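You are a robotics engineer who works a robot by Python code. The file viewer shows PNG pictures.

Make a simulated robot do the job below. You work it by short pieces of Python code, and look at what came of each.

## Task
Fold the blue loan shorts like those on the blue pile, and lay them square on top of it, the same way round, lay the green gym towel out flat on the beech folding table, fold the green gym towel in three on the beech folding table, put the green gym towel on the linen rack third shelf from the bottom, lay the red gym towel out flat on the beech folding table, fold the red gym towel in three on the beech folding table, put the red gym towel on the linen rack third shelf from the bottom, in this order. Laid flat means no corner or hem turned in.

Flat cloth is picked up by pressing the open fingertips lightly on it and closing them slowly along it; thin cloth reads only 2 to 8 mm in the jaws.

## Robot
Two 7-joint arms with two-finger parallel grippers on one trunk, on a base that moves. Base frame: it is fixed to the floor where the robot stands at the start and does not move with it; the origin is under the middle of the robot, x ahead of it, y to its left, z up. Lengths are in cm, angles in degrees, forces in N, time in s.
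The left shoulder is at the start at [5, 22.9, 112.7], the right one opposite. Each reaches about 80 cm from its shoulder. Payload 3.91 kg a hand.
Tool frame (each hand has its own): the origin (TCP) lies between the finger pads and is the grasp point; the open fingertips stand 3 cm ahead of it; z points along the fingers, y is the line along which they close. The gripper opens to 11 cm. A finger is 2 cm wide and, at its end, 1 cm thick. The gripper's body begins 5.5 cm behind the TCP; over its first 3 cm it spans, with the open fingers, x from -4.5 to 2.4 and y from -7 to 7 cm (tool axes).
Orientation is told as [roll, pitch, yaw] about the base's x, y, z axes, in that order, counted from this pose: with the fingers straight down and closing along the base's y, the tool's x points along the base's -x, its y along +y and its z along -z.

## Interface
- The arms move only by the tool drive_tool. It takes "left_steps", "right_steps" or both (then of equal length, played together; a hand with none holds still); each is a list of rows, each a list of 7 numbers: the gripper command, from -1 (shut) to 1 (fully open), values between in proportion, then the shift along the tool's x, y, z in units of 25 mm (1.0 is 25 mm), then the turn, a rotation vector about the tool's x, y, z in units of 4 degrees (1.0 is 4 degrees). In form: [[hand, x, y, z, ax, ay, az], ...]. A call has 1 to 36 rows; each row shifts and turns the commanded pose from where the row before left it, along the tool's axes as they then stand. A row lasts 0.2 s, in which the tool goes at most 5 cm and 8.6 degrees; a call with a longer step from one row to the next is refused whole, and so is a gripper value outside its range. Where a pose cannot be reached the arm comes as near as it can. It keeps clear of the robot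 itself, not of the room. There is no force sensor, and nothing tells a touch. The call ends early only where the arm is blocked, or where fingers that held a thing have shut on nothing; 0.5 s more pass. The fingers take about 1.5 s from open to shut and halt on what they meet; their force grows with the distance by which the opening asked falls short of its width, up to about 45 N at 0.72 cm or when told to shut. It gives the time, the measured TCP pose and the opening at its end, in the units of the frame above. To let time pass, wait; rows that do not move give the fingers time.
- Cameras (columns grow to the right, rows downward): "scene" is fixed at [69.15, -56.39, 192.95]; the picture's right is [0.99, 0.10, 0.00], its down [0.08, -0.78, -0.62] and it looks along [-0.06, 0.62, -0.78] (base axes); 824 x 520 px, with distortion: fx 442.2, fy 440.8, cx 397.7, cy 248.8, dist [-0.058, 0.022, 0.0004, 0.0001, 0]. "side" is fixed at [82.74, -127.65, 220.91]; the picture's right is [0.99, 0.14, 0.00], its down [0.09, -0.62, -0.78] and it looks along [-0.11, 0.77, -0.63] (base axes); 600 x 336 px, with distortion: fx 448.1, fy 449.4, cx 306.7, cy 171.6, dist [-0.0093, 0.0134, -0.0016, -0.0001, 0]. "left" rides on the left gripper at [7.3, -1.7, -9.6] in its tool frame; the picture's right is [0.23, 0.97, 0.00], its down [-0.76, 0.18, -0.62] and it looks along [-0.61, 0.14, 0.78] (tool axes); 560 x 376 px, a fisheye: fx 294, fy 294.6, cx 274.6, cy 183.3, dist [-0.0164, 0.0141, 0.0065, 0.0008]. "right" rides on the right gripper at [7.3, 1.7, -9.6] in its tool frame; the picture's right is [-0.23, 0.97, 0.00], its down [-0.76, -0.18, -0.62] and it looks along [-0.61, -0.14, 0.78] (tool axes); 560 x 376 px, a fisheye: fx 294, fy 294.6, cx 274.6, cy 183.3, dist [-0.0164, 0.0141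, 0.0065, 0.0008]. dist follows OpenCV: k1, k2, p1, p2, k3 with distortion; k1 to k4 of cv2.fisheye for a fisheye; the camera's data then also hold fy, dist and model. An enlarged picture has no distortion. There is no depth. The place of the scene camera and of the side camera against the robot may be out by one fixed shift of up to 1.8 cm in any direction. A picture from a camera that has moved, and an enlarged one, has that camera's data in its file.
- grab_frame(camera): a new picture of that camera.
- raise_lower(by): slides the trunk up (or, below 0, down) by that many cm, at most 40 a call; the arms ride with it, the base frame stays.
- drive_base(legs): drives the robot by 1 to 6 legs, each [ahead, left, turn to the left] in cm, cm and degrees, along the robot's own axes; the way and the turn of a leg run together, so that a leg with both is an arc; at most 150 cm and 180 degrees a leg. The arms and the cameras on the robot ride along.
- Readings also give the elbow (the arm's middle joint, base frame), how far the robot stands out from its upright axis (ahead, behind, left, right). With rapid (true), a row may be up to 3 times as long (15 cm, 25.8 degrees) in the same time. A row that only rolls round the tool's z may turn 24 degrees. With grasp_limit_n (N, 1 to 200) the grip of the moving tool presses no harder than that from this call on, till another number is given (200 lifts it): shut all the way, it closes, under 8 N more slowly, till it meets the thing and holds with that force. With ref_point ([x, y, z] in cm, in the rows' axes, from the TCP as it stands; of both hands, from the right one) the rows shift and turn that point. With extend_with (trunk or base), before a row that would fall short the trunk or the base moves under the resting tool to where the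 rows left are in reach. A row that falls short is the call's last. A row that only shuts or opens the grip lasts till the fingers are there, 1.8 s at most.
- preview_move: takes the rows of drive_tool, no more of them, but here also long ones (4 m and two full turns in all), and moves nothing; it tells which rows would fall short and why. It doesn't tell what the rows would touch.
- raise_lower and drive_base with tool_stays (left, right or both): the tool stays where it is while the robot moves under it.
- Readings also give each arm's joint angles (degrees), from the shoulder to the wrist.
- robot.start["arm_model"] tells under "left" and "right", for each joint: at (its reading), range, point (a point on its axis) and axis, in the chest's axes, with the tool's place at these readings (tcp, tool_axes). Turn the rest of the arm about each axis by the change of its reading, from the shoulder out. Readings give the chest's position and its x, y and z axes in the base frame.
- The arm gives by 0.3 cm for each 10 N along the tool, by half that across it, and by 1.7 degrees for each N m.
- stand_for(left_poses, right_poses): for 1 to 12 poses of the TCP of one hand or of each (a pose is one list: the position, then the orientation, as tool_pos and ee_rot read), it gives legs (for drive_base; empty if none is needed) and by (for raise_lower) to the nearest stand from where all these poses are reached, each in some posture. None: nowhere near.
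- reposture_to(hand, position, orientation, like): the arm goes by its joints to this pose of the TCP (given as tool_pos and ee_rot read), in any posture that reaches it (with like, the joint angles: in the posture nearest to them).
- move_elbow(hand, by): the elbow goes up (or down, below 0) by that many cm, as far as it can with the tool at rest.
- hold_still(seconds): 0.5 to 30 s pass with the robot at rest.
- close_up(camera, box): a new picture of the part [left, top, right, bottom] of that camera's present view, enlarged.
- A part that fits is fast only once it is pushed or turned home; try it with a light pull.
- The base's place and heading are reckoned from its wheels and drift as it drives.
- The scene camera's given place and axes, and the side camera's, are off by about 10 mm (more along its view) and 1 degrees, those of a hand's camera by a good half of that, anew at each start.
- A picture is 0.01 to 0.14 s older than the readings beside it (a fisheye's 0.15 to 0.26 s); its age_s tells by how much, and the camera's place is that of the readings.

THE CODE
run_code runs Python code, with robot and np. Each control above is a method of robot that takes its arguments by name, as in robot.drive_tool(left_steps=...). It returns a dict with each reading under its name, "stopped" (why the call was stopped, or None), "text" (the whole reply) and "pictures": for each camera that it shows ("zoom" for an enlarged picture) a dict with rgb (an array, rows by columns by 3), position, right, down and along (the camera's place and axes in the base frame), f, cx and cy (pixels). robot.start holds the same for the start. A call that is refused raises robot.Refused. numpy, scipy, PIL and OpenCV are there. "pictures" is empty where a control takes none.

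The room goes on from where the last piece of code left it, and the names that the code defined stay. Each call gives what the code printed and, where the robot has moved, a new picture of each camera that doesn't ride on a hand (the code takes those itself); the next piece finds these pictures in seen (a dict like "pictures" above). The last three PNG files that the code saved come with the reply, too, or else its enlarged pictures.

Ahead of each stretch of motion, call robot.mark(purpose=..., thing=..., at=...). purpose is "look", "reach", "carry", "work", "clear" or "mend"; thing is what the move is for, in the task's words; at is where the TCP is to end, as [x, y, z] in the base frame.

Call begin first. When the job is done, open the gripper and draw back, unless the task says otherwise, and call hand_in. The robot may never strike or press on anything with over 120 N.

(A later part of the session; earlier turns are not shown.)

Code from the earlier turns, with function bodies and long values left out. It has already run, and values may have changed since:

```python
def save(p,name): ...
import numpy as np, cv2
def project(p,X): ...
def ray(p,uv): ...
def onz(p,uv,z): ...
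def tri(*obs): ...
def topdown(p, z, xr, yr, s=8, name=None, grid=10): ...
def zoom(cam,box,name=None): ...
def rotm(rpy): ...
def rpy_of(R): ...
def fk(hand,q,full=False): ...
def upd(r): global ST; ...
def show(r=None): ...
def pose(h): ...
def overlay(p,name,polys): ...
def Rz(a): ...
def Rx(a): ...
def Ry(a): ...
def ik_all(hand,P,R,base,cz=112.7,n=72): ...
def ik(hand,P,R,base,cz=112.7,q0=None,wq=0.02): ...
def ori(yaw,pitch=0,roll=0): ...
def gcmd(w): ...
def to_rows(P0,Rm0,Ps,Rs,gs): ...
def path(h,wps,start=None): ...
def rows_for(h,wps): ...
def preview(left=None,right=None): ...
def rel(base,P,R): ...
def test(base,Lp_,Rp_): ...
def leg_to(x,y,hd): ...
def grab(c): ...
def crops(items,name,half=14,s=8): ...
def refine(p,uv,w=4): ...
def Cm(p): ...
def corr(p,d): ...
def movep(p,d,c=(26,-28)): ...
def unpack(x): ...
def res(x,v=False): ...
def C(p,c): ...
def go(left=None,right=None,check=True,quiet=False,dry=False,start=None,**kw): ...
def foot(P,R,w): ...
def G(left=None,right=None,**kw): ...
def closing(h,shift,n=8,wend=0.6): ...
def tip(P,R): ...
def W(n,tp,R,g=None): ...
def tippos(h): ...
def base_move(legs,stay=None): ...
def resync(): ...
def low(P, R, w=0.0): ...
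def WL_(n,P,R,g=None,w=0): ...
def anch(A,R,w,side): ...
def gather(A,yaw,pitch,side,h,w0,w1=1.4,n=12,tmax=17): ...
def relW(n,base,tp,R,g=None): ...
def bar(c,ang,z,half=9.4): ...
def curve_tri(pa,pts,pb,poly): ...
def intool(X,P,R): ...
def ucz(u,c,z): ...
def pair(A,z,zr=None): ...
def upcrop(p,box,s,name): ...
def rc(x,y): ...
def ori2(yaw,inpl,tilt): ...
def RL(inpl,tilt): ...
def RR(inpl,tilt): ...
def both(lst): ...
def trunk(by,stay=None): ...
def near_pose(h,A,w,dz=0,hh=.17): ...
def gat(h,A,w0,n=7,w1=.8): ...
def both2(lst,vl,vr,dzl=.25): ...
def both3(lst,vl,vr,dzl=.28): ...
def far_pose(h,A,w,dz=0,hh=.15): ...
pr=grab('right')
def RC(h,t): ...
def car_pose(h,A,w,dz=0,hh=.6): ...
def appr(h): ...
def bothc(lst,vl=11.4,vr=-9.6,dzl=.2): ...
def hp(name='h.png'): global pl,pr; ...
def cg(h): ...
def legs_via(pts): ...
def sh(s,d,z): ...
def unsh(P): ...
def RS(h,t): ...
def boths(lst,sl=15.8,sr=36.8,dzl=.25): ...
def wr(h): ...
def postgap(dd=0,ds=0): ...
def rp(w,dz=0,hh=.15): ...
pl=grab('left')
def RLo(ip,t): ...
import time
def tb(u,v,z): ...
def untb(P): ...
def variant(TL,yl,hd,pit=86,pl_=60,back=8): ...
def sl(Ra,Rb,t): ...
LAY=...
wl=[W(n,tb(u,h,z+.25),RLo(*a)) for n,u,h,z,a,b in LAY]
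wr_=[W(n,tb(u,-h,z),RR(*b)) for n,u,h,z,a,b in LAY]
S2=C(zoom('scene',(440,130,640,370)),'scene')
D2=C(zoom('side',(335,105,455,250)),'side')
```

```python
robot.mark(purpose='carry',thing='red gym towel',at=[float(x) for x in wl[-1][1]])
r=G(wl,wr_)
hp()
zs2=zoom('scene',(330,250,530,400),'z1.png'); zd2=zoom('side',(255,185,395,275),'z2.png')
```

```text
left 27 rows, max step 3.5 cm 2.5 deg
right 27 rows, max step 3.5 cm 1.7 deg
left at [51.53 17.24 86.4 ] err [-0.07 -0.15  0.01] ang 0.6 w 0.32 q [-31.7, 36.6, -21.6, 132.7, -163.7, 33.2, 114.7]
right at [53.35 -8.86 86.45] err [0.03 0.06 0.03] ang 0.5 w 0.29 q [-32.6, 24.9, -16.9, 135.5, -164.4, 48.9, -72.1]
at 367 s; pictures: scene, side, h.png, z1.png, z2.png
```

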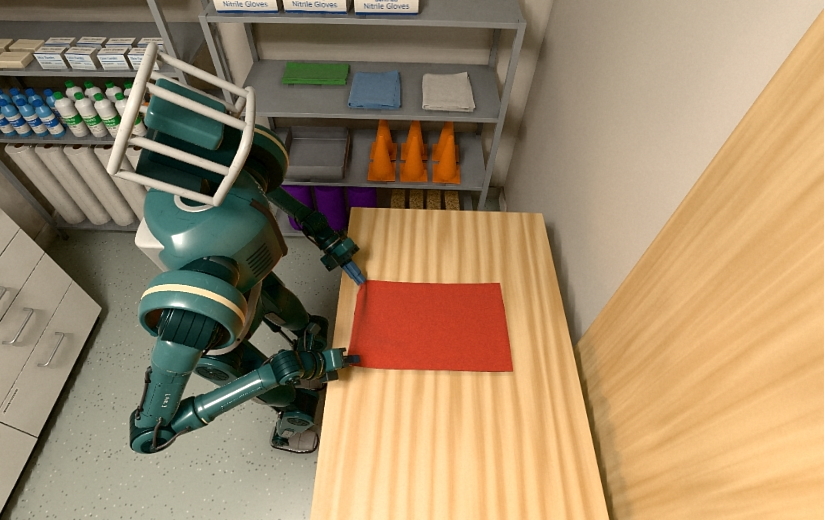

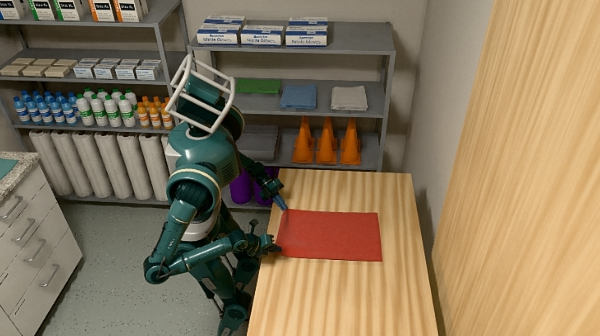

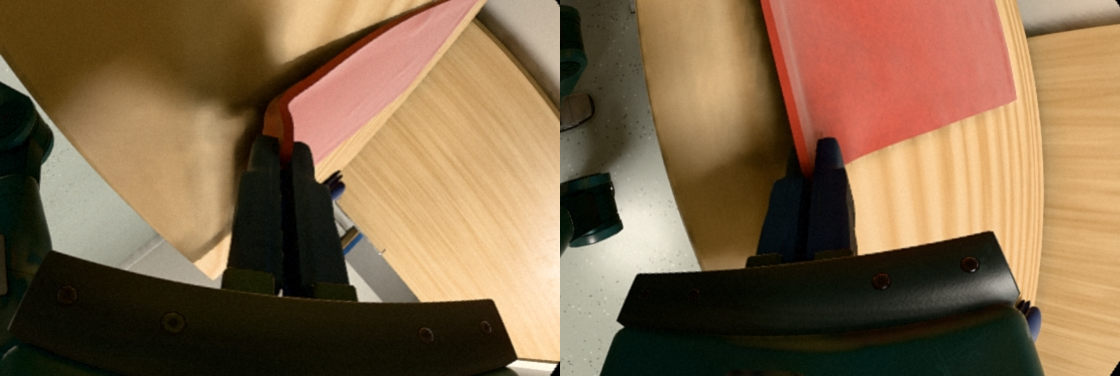

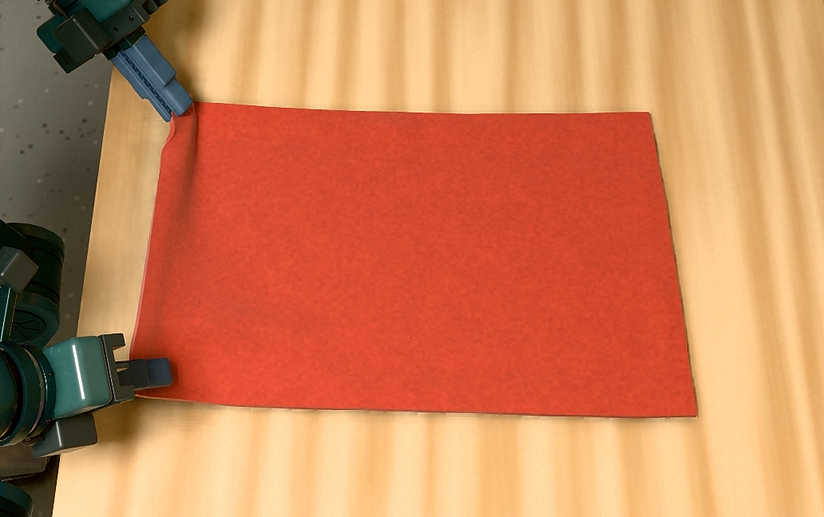

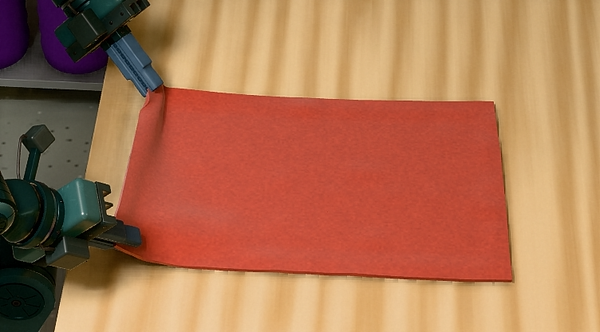

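```python
g2=gcmd(2.2)
REL=[(3,53.7,12.0,85.1,(30,46),84.7,(25,42),g2),(3,50.3,13.8,85.9,(28,40),85.3,(24,36),g2),(4,51.5,13,89.5,(20,18),89.3,(18,16),gcmd(4))]
wl=[W(n,tb(u,h,zl_),RLo(*a),g) for n,u,h,zl_,a,z,b,g in REL]; wr_=[W(n,tb(u,-h,z),RR(*b),g) for n,u,h,zl_,a,z,b,g in REL]
robot.mark(purpose='clear',thing='red gym towel',at=[float(x) for x in wl[-1][1]])
r=G(wl,wr_)
hp()
zs2=zoom('scene',(330,250,530,400),'z1.png'); zd2=zoom('side',(255,185,395,275),'z2.png')
```

```text
left 10 rows, max step 1.9 cm 5.8 deg
right 10 rows, max step 2.0 cm 5.2 deg
NOT RUN: left hand would fall short: row 8, 9, 10 (row 8: joint 4 at its end (1 is at the shoulder); short by 0.9 cm and 5.0 degrees; the last pose is in reach with the trunk moved by 5.0 cm; with extend_with the robot looks for a place from which the rows are in reach)
right hand would fall short: row 8, 9, 10 (row 8: joint 4 at its end (1 is at the shoulder); short by 1.1 cm and 5.0 degrees; the last pose is in reach with the trunk moved by 5.0 cm; with extend_with the robot looks for a place from which the rows are in reach)
at 367 s; pictures: scene, side, h.png, z1.png, z2.png
```

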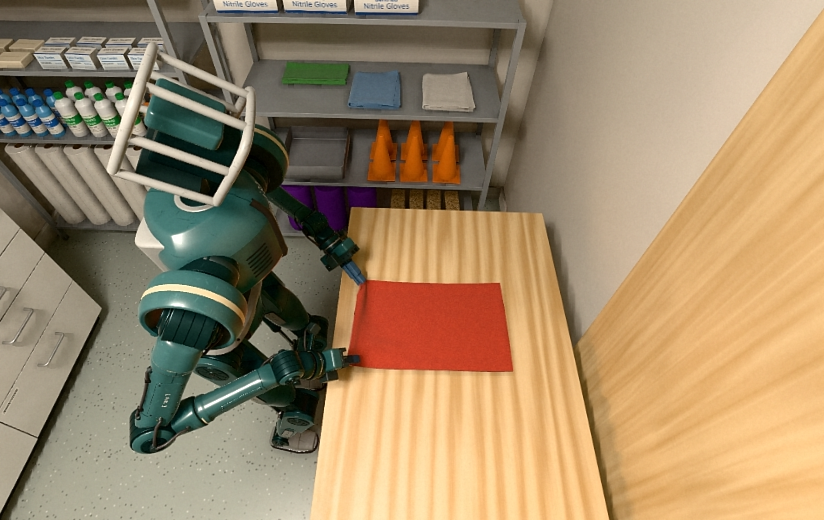

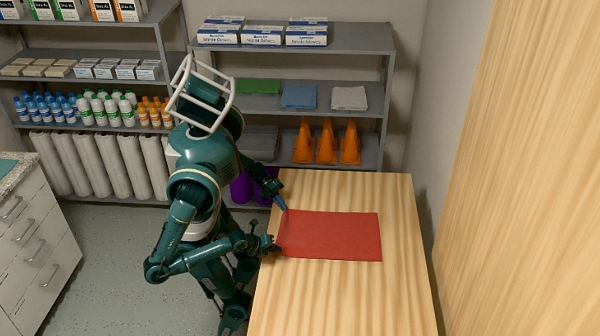

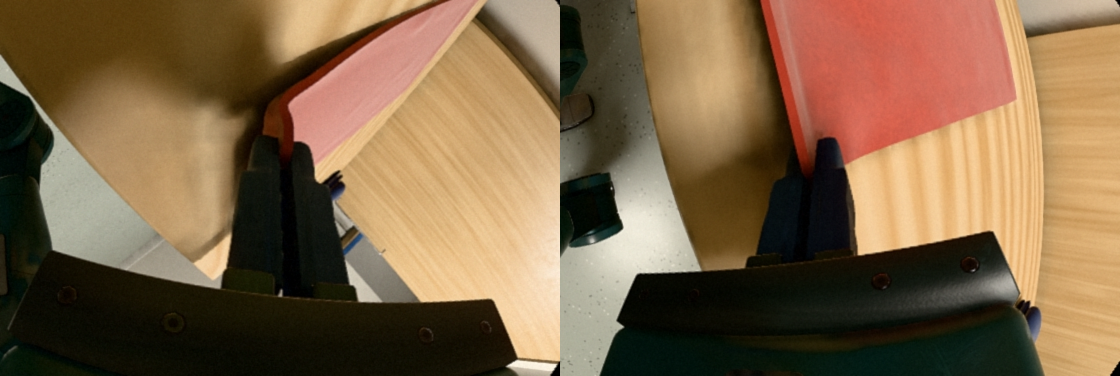

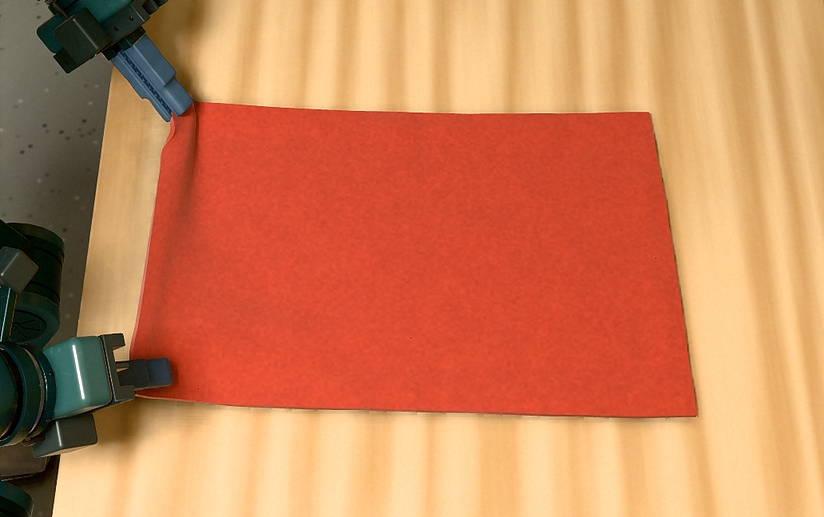

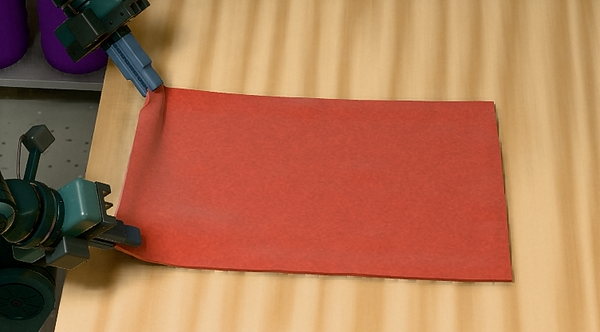

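```python
REL=[(3,53.7,12.0,85.1,(30,46),84.7,(25,42),g2),(3,50.3,13.8,85.7,(28,38),85.2,(24,35),g2),(6,52,12.6,89.5,(16,5),89.3,(14,5),gcmd(4))]
wl=[W(n,tb(u,h,zl_),RLo(*a),g) for n,u,h,zl_,a,z,b,g in REL]; wr_=[W(n,tb(u,-h,z),RR(*b),g) for n,u,h,zl_,a,z,b,g in REL]
robot.mark(purpose='clear',thing='red gym towel',at=[float(x) for x in wl[-1][1]])
r=G(wl,wr_)
if r:
    hp()
    zs2=zoom('scene',(330,250,530,400),'z1.png'); zd2=zoom('side',(255,185,395,275),'z2.png')
```

```text
left 12 rows, max step 1.8 cm 5.8 deg
right 12 rows, max step 1.8 cm 5.3 deg
NOT RUN: left hand would fall short: row 9 (row 9: joint 4 at its end (1 is at the shoulder); short by 0.9 cm and 6.0 degrees; another posture of the arm reaches the last pose; with extend_with the robot looks for a place from which the rows are in reach)
right hand would fall short: row 8, 9 (row 8: joint 4 at its end (1 is at the shoulder); short by 0.4 cm and 3.0 degrees; another posture of the arm reaches the last pose; with extend_with the robot looks for a place from which the rows are in reach)
at 367 s; pictures: scene, side
```

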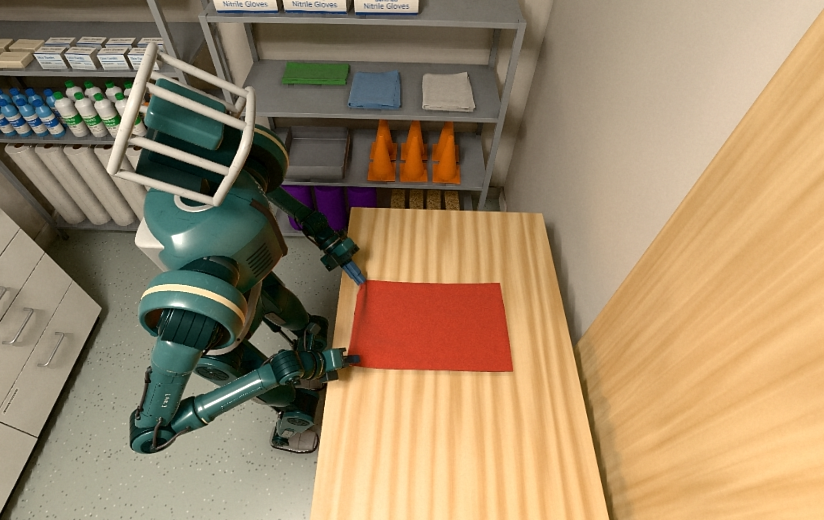

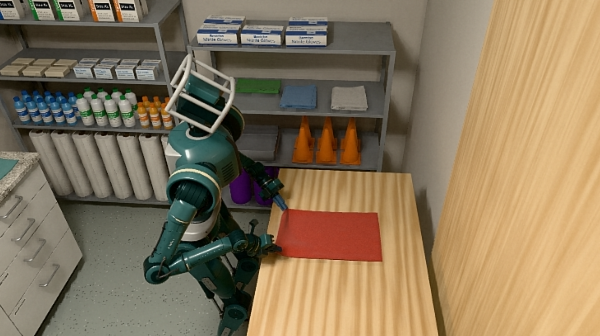

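```python
REL=[(3,53.7,12.0,85.1,(30,46),84.7,(25,42),g2),(3,50.3,13.8,85.3,(28,36),84.9,(24,33),g2),(4,51,13.4,86.2,(22,14),85.9,(19,12),gcmd(3)),(3,53,12.6,89,(16,3),88.8,(14,3),gcmd(4))]
wl=[W(n,tb(u,h,zl_),RLo(*a),g) for n,u,h,zl_,a,z,b,g in REL]; wr_=[W(n,tb(u,-h,z),RR(*b),g) for n,u,h,zl_,a,z,b,g in REL]
robot.mark(purpose='clear',thing='red gym towel',at=[float(x) for x in wl[-1][1]])
r=G(wl,wr_)
if r:
    hp()
    zs2=zoom('scene',(330,250,530,400),'z1.png'); zd2=zoom('side',(255,185,395,275),'z2.png')
```

```text
left 13 rows, max step 1.6 cm 5.7 deg
right 13 rows, max step 1.6 cm 5.4 deg
left at [52.13 17.48 91.95] err [ 0.06 -0.07  0.07] ang 0.2 w 4.05 q [6.8, 28.1, -26.7, 134.5, -136.7, 108.4, 140.1]
right at [53.77 -9.09 91.71] err [0.07 0.06 0.  ] ang 0.2 w 3.99 q [6.4, 26.6, -26.7, 134.4, -139.6, 110.9, -40.4]
at 371 s; pictures: scene, side, h.png, z1.png, z2.png
```

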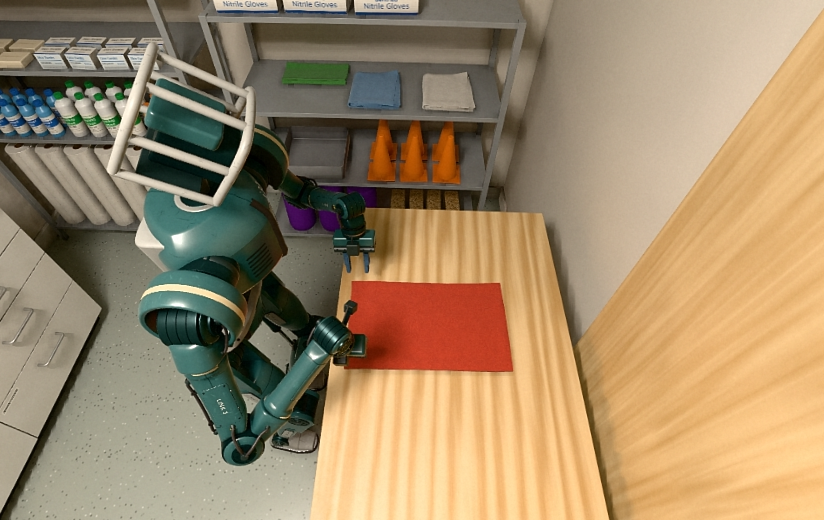

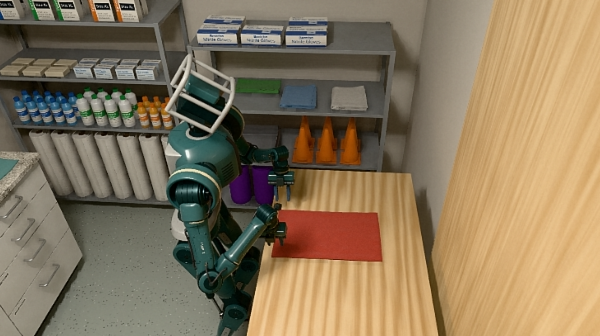

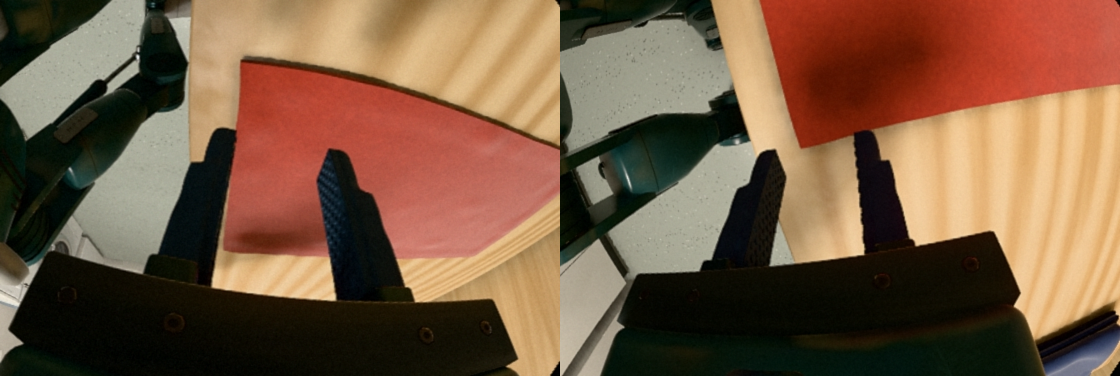

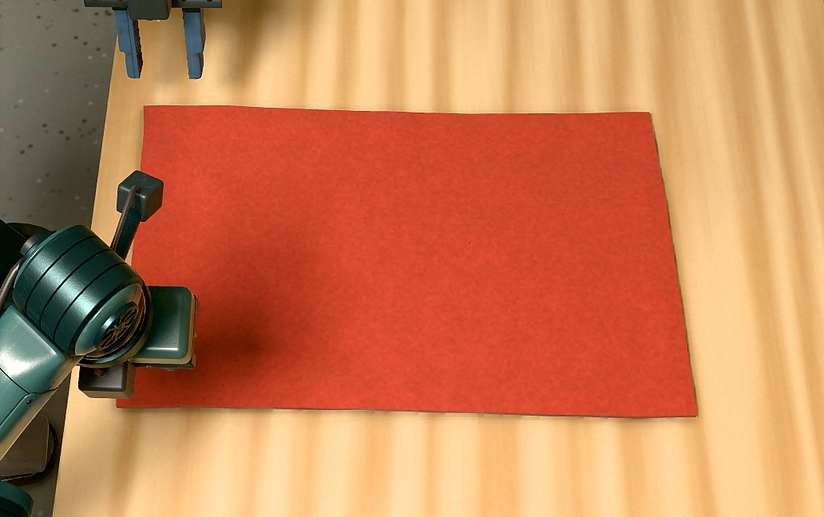

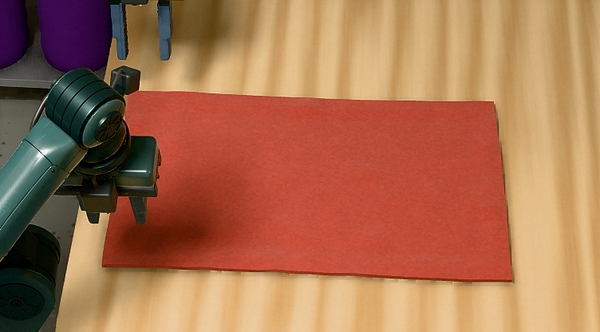

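```python
r=robot.hold_still(seconds=1.5); upd(r)
S2=C(zs2,'scene')
cs=untb(onz(S2,[(145,106),(651,113),(697,415),(117,406),(400,113),(400,410)],81.95)); print(cs)
print('L',untb(onz(C(pl,'left'),[(241,61),(223,249),(400,88)],82.25)))
print('R',untb(onz(C(pr,'right'),[(241,148),(201,2),(450,104)],82.0)))
print(np.linalg.norm(cs[0]-cs[1]),np.linalg.norm(cs[3]-cs[2]),np.linalg.norm(cs[0]-cs[3]),np.linalg.norm(cs[1]-cs[2]))
```

```text
[[ 50.8   14.26  81.95]
 [ 95.33  15.4   81.95]
 [ 95.85 -12.31  81.95]
 [ 51.39 -13.35  81.95]
 [ 73.23  14.47  81.95]
 [ 73.08 -12.81  81.95]]
L [[ 50.57  13.04  82.25]
 [ 51.52 -15.07  82.25]
 [ 61.07  13.68  82.25]]
R [[ 51.11 -13.67  82.  ]
 [ 50.95  -2.31  82.  ]
 [ 68.38 -13.29  82.  ]]
44.54459001944007 44.472162079215344 27.61630315592585 27.714878675541772
at 373 s; pictures: scene, side
```

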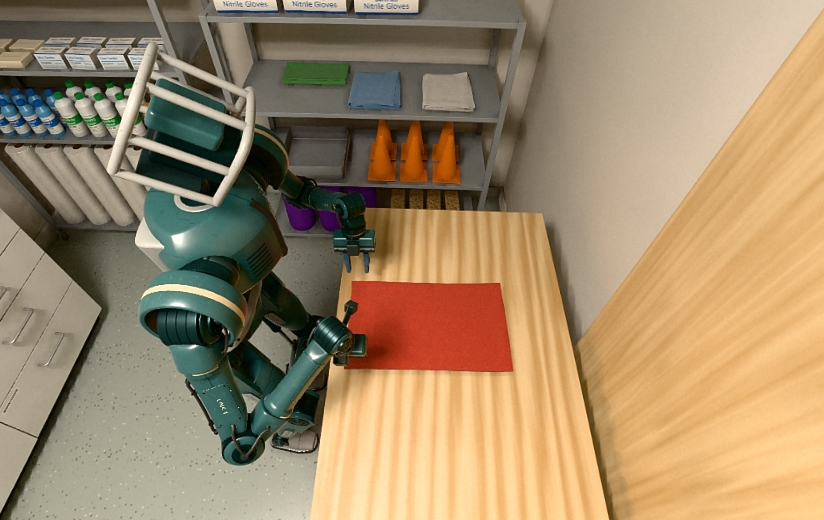

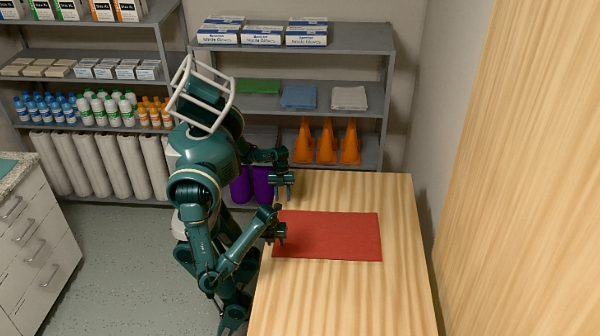

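```python
for h in('left','right'):
    P,R=pose(h)
    print(h,[project(S2,(P+R@np.array([x,s*2.5,3]))[None]).round(0).tolist() for s in(1,-1) for x in (-1,1)])
D2=C(zd2,'side'); P,R=pose('left')
print([project(D2,(P+R@np.array([x,s*2.5,3]))[None]).round(0).tolist() for s in(1,-1) for x in (-1,1)])
zq=zoom('scene',(335,235,385,285),'z1.png'); Sq=C(zq,'scene')
polys=[]
for s in(1,-1):
    polys.append((np.array([P+R@np.array([x,s*y,3]) for x,y in[(-1,2),(1,2),(1,3),(-1,3),(-1,2)]]),(0,255,0),''))
overlay(Sq,'z1.png',polys)
```

```text
left [[[192.0, 84.0]], [[195.0, 69.0]], [[133.0, 84.0]], [[136.0, 69.0]]]
right [[[166.0, 373.0]], [[168.0, 345.0]], [[99.0, 372.0]], [[101.0, 344.0]]]
[[[163.0, 61.0]], [[165.0, 54.0]], [[121.0, 61.0]], [[123.0, 54.0]]]
at 373 s; pictures: z1.png
```

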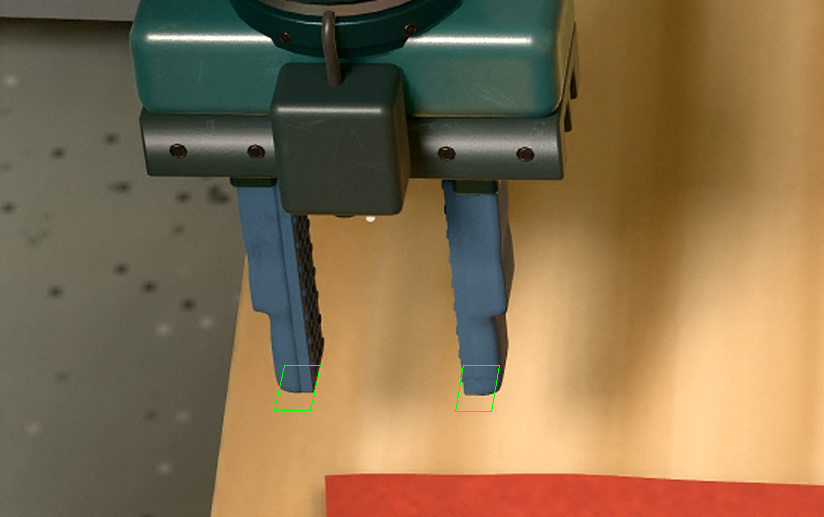

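```python
ctr=tb(73.1,1.0,0)[:2]; TA=4.8; TBC=ctr+Rz(TA)[:2,:2]@[.25,0]
print(untb(onz(S2,[(145,106),(651,113),(697,415),(117,406)],81.95)))
def RH(h,ip,t): return RLo(ip,t) if h=='left' else RR(ip,t)
def near2(h,A,w,dz=0,hh=.17):
    t=min(np.degrees(np.arcsin(hh/(w+.4))),7); R=RH(h,14,t)
    return anch(A+[0,0,dz],R,w,1),R
def far2(h,A,w,dz=0,hh=.15,ip=22):
    t=min(np.degrees(np.arcsin(hh/(w+.4))),6); R=RH(h,ip,-t)
    return anch(A+[0,0,dz],R,w,-1),R
for h in('left','right'): print(h,RH(h,14,0)[:,1].round(2))
VL,VR=10.7,-11.9
AN={'left':tb(55.8,VL,82.35),'right':tb(55.8,VR,82.0)}
def b2(lst,vl,vr,dzl=.25): return [W(n,tb(u,vl,z+dzl),RLo(ip,t),*g) for n,u,z,ip,t,*g in lst],[W(n,tb(u,vr,z),RR(ip,t),*g) for n,u,z,ip,t,*g in lst]
def b3(lst,vl,vr,dzl=.28): return [WL_(n,tb(u,vl,z+dzl),RLo(ip,t),gcmd(w),w=w) for n,u,z,ip,t,w in lst],[WL_(n,tb(u,vr,z),RR(ip,t),gcmd(w),w=w) for n,u,z,ip,t,w in lst]
ap={h:[(3,*near2(h,AN[h],4.2,1),gcmd(4.2)),(2,*near2(h,AN[h],4.2),gcmd(4.2))] for h in AN}
ga={h:[(1,*near2(h,AN[h],w),gcmd(w)) for w in np.linspace(4.2,.8,8)[1:]]+[(1,None,None,-1)] for h in AN}
ARC=[(3,56.7,86.3,14,12),(3,61,90.3,14,14),(3,66.5,91.7,14,6),(3,72,90.2,14,-3),(3,75.7,86.6,14,-9),(3,76.8,83.7,14,-12)]
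al,ar=b2(ARC,VL,VR)
G(ap['left']+ga['left']+al,ap['right']+ga['right']+ar,dry=True)
```

```text
[[ 52.76  13.76  81.95]
 [ 97.3   13.89  81.95]
 [ 97.2  -13.82  81.95]
 [ 52.72 -13.86  81.95]]
left [1.   0.08 0.  ]
right [ 1.    0.08 -0.  ]
left 31 rows, max step 2.7 cm 3.0 deg
right 31 rows, max step 2.7 cm 3.0 deg
every row is in reach
at 373 s; pictures: scene, side
```

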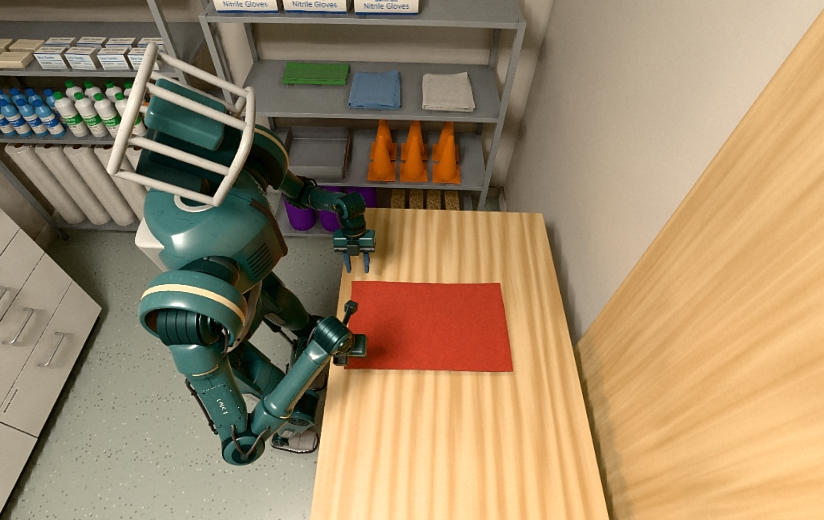

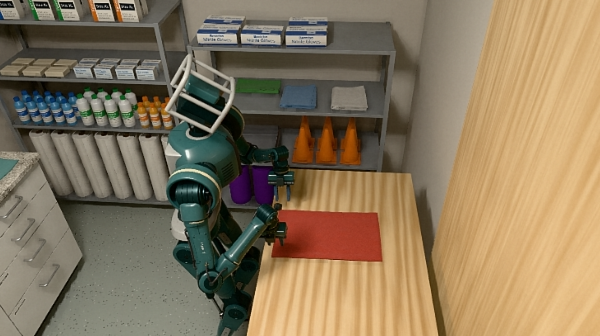

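```python
robot.mark(purpose='reach',thing='red gym towel',at=[float(x) for x in ap['left'][-1][1]])
r=G(ap['left'],ap['right'])
hp()
```

```text
left 5 rows, max step 2.7 cm 0.9 deg
right 5 rows, max step 2.7 cm 0.5 deg
left at [51.03 15.89 85.39] err [ 0.03 -0.11  0.21] ang 0.3 w 4.05 q [4.0, 31.1, -37.2, 127.9, -144.5, 96.3, 142.4]
right at [53.1  -7.86 84.96] err [0.08 0.11 0.13] ang 0.1 w 4.29 q [6.1, 33.4, -38.6, 126.3, -141.6, 94.3, -39.0]
at 374 s; pictures: scene, side, h.png
```

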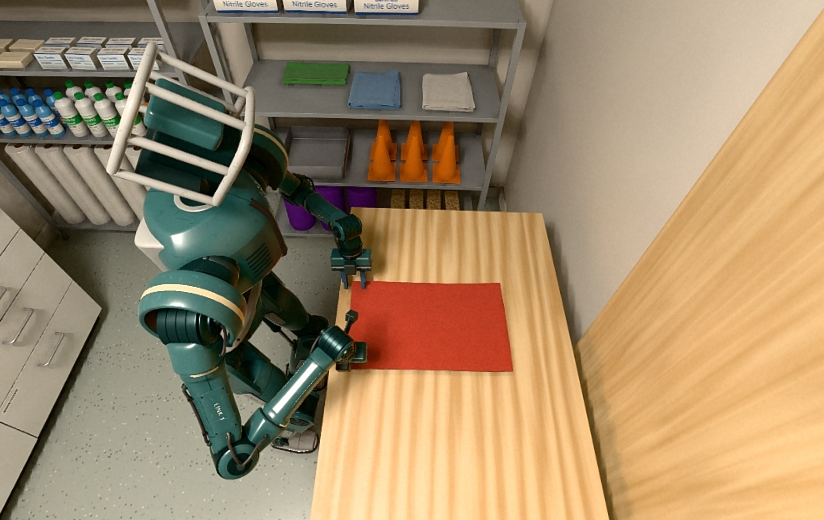

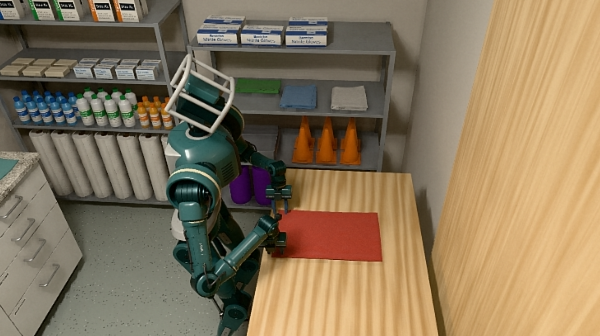

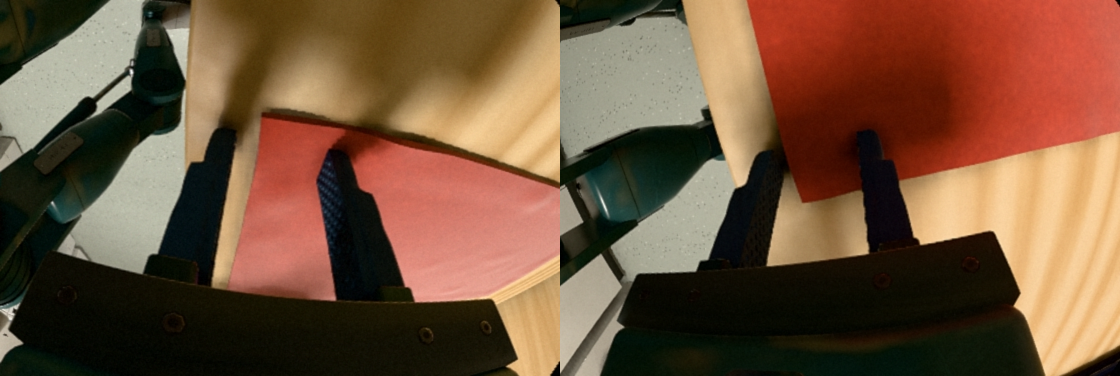

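```python
r=G(ga['left'],ga['right'])
hp()
```

```text
left 8 rows, max step 0.2 cm 1.3 deg
right 8 rows, max step 0.2 cm 1.3 deg
left at [52.6  15.99 85.45] err [ 0.15 -0.13  0.26] ang 0.5 w 0.34 q [4.2, 31.5, -37.4, 127.8, -147.6, 92.7, 141.0]
right at [54.46 -7.72 84.96] err [-0.01  0.13  0.12] ang 0.3 w 0.44 q [6.2, 34.0, -39.2, 126.4, -145.0, 90.5, -39.9]
at 376 s; pictures: scene, side, h.png
```

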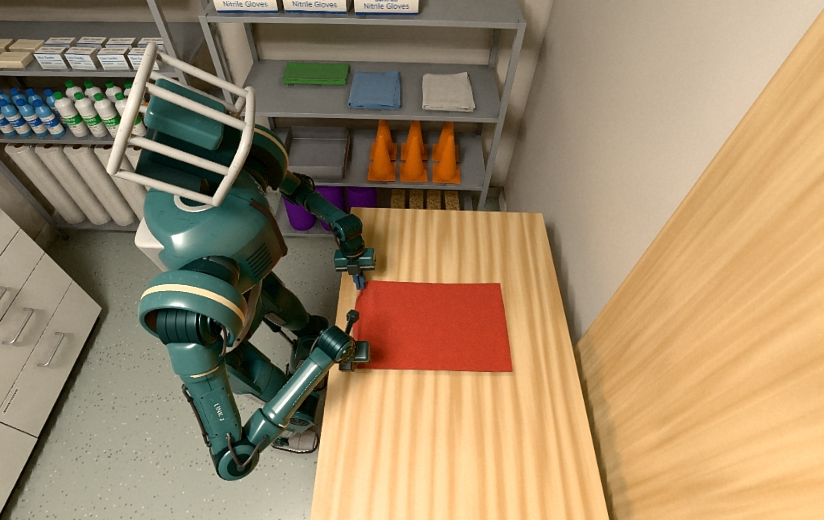

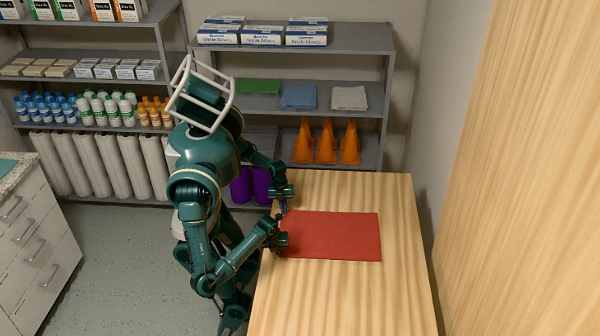

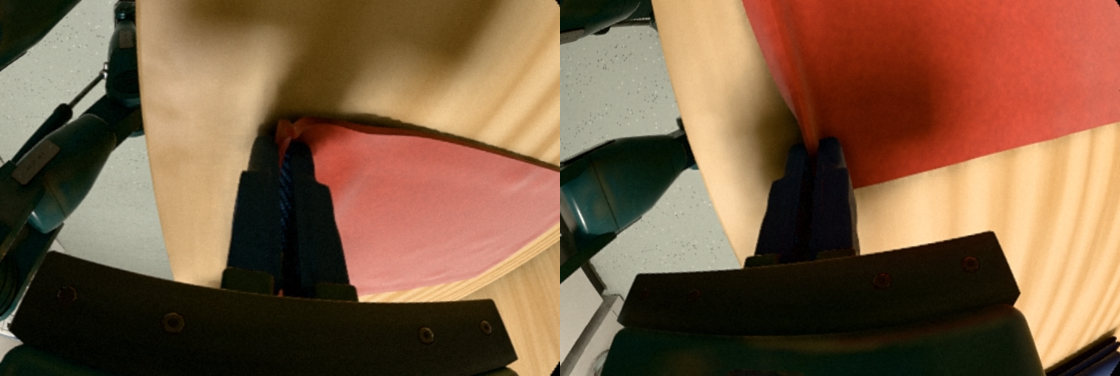

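```python
robot.mark(purpose='work',thing='red gym towel',at=[float(x) for x in al[-1][1]])
r=G(al,ar)
hp()
zs2=zoom('scene',(360,260,530,390),'z1.png')
```

```text
left 18 rows, max step 2.1 cm 3.0 deg
right 18 rows, max step 2.1 cm 3.0 deg
left at [74.75 17.9  86.82] err [ 0.02 -0.09  0.02] ang 0.3 w 0.29 q [50.4, 16.1, -46.7, 61.3, -118.6, 96.0, 122.7]
right at [76.73 -5.84 86.56] err [-0.01  0.14  0.01] ang 0.5 w 0.4 q [51.2, 14.4, -46.5, 58.4, -119.8, 96.0, -60.6]
at 380 s; pictures: scene, side, h.png, z1.png
```

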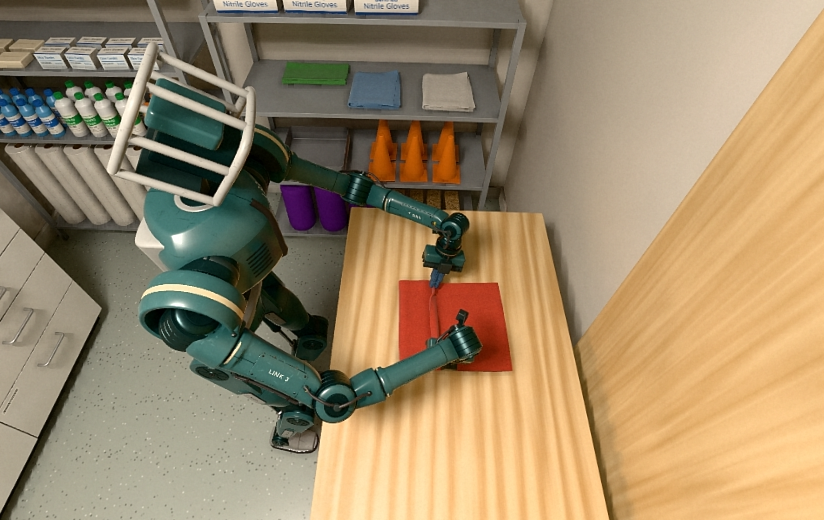

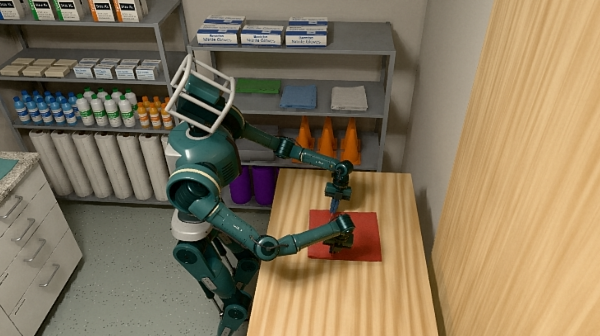

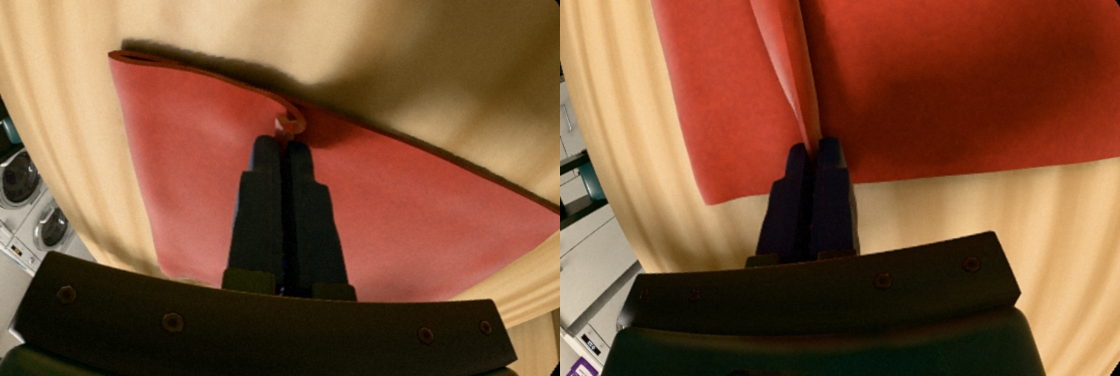

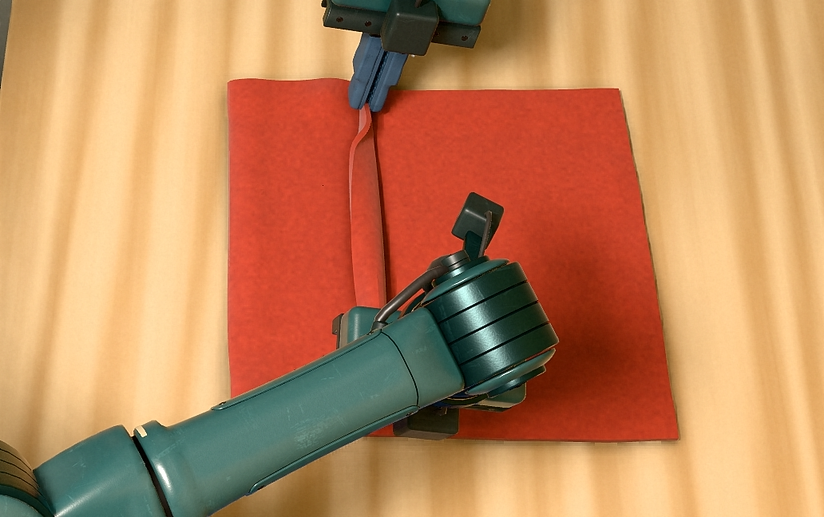

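```python
S2=C(zs2,'scene'); print(untb(onz(S2,[(228,84),(230,390),(619,89),(679,438)],82.1)))
sl_,sr_=b3([(3,76.4,82.9,14,-2,4),(7,84.6,82.7,14,12,4),(4,86.3,90,18,30,4)],VL-.2,VR+.2)
robot.mark(purpose='clear',thing='red gym towel',at=[float(x) for x in sl_[-1][1]])
r=G(sl_,sr_)
if r:
    hp()
    zs2=zoom('scene',(360,260,530,390),'z1.png')
```

```text
[[ 66.73  13.83  82.1 ]
 [ 67.14 -10.92  82.1 ]
 [ 96.55  13.96  82.1 ]
 [ 96.99 -13.79  82.1 ]]
left 14 rows, max step 2.7 cm 4.6 deg
right 14 rows, max step 2.7 cm 4.6 deg
left at [82.32 18.51 94.39] err [ 0.15 -0.11  0.02] ang 0.2 w 3.97 q [46.5, 25.4, -45.2, 84.6, -135.4, 69.5, 124.5]
right at [84.26 -5.23 94.06] err [ 0.07  0.12 -0.03] ang 0.2 w 3.95 q [46.2, 23.2, -43.5, 82.2, -135.5, 69.9, -59.5]
at 384 s; pictures: scene, side, h.png, z1.png
```

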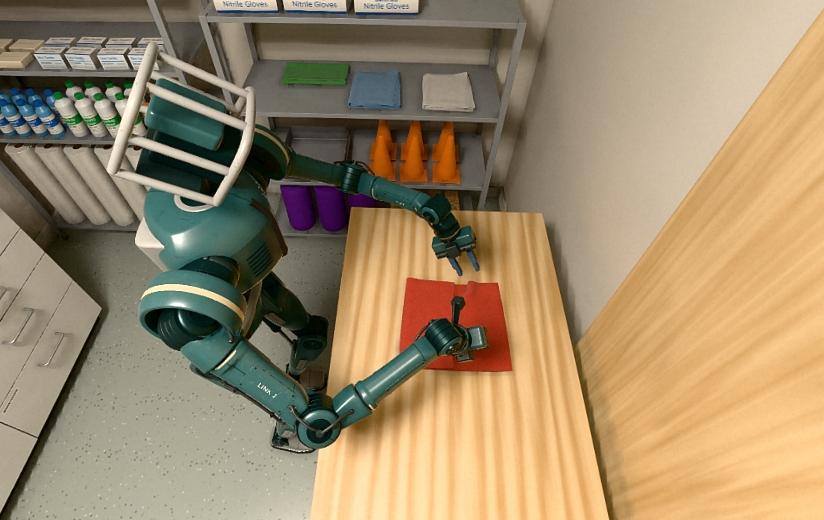

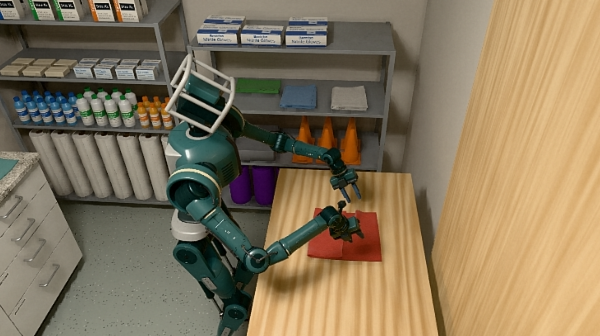

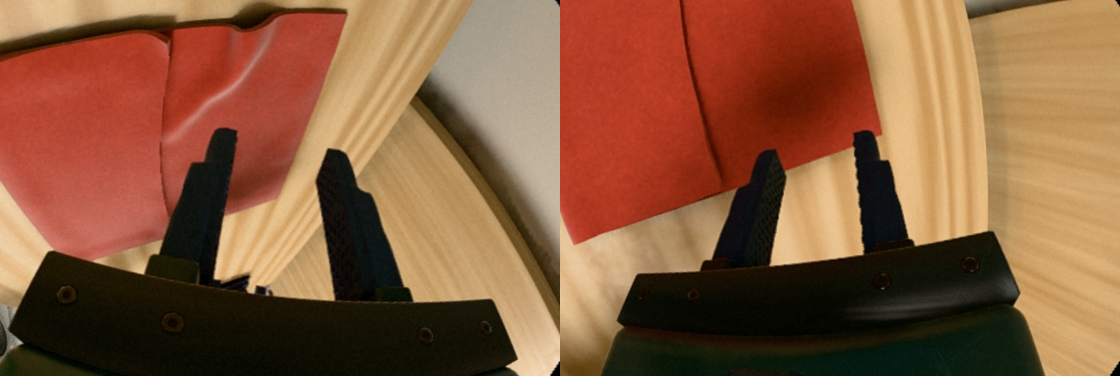

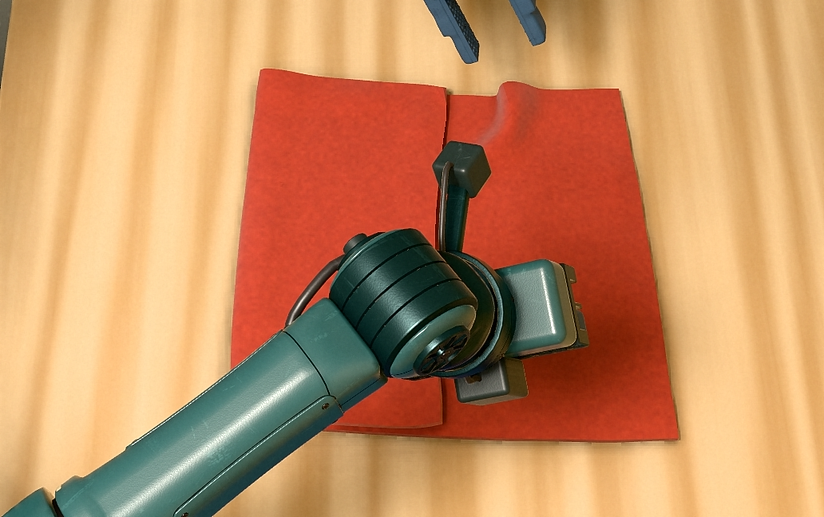

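```python
S2=C(zs2,'scene')
print('scene fold-left, fold pts, flapL, flapR, farL, farR'); print(untb(onz(S2,[(261,71),(246,190),(232,330),(447,89),(442,424),(340,428),(619,89),(679,438)],82.2)))
print('R',untb(onz(C(pr,'right'),[(17,243),(161,180),(163,191),(321,135),(121,3),(291,3)],82.1)))
print('L',untb(onz(C(pl,'left'),[(168,38),(347,11),(163,140),(167,210),(277,199)],82.5)))
zl=zoom('left',(80,0,380,150),'z2.png')
```

```text
scene fold-left, fold pts, flapL, flapR, farL, farR
[[ 69.25  15.01  82.2 ]
 [ 68.15   4.52  82.2 ]
 [ 67.24  -6.57  82.2 ]
 [ 83.4   13.63  82.2 ]
 [ 81.28 -13.12  82.2 ]
 [ 74.48 -13.52  82.2 ]
 [ 96.52  13.89  82.2 ]
 [ 96.96 -13.83  82.2 ]]
R [[ 66.96 -13.76  82.1 ]
 [ 81.28 -13.19  82.1 ]
 [ 81.14 -14.1   82.1 ]
 [ 96.47 -13.91  82.1 ]
 [ 81.7    1.48  82.1 ]
 [ 96.24  -0.97  82.1 ]]
L [[ 83.25  11.59  82.5 ]
 [ 96.18  13.25  82.5 ]
 [ 82.47   2.62  82.5 ]
 [ 81.73  -8.75  82.5 ]
 [ 97.26 -15.11  82.5 ]]
at 384 s; pictures: z2.png
```

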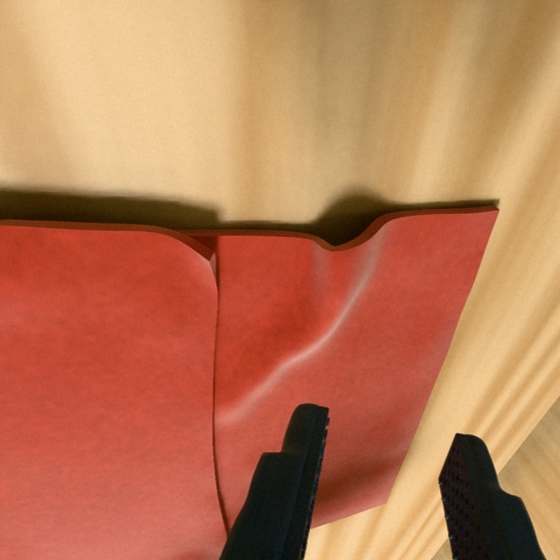

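```python
F1=(TA,TBC.copy())
AF={'left':tb(92.85,10.85,82.55),'right':tb(93.25,-11.8,82.1)}
c2=tb(82.3,-.1,0)[:2]; TA2=TA-4.7; F2=(TA2,c2-Rz(TA2)[:2,:2]@[6,0])
def useF(F):
    global TA,TBC
    TA,TBC=F[0],F[1].copy()
robot.mark(purpose='reach',thing='red gym towel',at=[float(x) for x in far2('left',AF['left'],4.2)[0]])
r=base_move(legs_via([(33.5,3.0,3.0)]))
useF(F1)
apf={h:[(4,*far2(h,AF[h],4.4,2.5),gcmd(4.4)),(3,*far2(h,AF[h],4.4),gcmd(4.4))] for h in AF}
gaf={h:[(1,*far2(h,AF[h],w),gcmd(w)) for w in np.linspace(4.4,.8,8)[1:]]+[(1,None,None,-1)] for h in AF}
useF(F2)
ARC2=[(3,91.6,86.6,22,-4),(3,87.7,90.4,20,-8),(3,82.2,91.8,18,-2),(3,76.7,90.4,16,8),(3,72.5,87.1,14,16),(3,71.0,84.2,14,20)]
al,ar=b2(ARC2,10.85,-11.8,dzl=.45)
G(apf['left']+gaf['left']+al,apf['right']+gaf['right']+ar,dry=True)
useF(F1); hp()
print('R',untb(onz(C(pr,'right'),[(0,0)],82.1)))
```

```text
base [33.59, 3.27, 2.7] stopped None t 385.2 L [92.97, 18.23, 94.4] R [94.57, -5.51, 93.96] 3.97 3.95
left 33 rows, max step 2.2 cm 8.0 deg
right 33 rows, max step 2.1 cm 8.0 deg
every row is in reach
R [[82.48  4.34 82.1 ]]
at 385 s; pictures: scene, side, h.png
```

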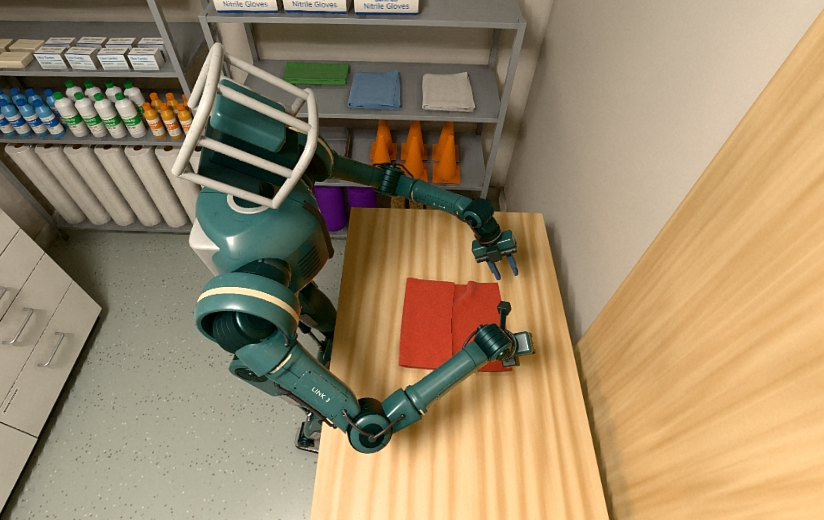

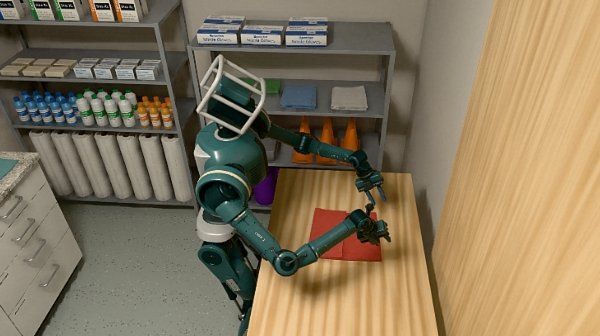

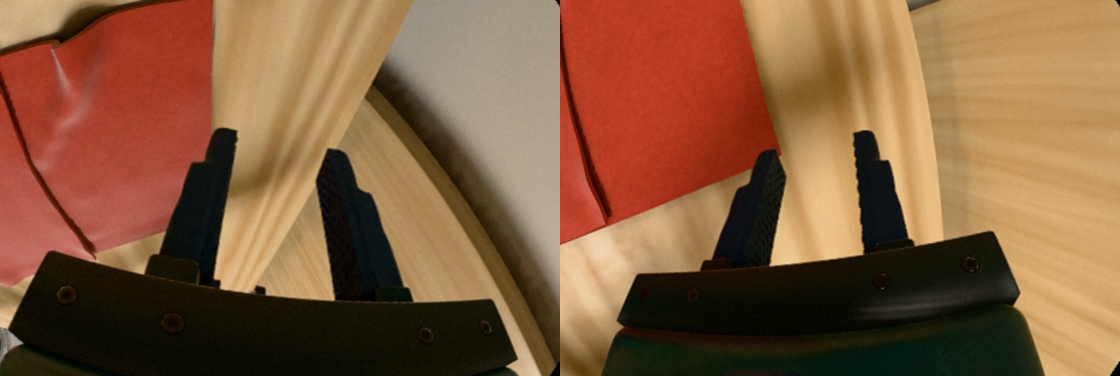

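```python
cR=untb(onz(C(pr,'right'),[(222,154),(180,3),(48,223)],82.1)); cL=untb(onz(C(pl,'left'),[(213,3),(212,110),(170,3),(110,22)],82.4)); print(cR,cL)
du=np.clip(cR[0,0]-96.6,-.6,.6); dv=np.clip(cR[0,1]+14.0,-.6,.6); print(du,dv)
AF={'left':tb(92.85+du,10.85+dv,82.55),'right':tb(93.25+du,-11.8+dv,82.1)}
apf={h:[(5,*far2(h,AF[h],4.4,2.2),gcmd(4.4)),(3,*far2(h,AF[h],4.4),gcmd(4.4))] for h in AF}
r=G(apf['left'],apf['right'])
hp()
```

```text
[[ 96.94 -13.96  82.1 ]
 [ 96.73  -0.9   82.1 ]
 [ 80.99 -14.08  82.1 ]] [[96.53 12.45 82.4 ]
 [97.04  3.5  82.4 ]
 [94.   12.73 82.4 ]
 [90.61 12.21 82.4 ]]
0.3400000000000034 0.03999999999999915
left 8 rows, max step 1.8 cm 6.4 deg
right 8 rows, max step 1.8 cm 6.4 deg
left at [92.71 20.09 85.46] err [0.02 0.   0.2 ] ang 0.1 w 4.28 q [56.1, 12.7, -44.6, 40.9, -116.0, 80.6, 106.1]
right at [95.16 -4.68 85.04] err [-0.01  0.01  0.23] ang 0.2 w 4.26 q [62.0, 3.5, -44.3, 24.2, -117.3, 77.8, -82.7]
at 387 s; pictures: scene, side, h.png
```

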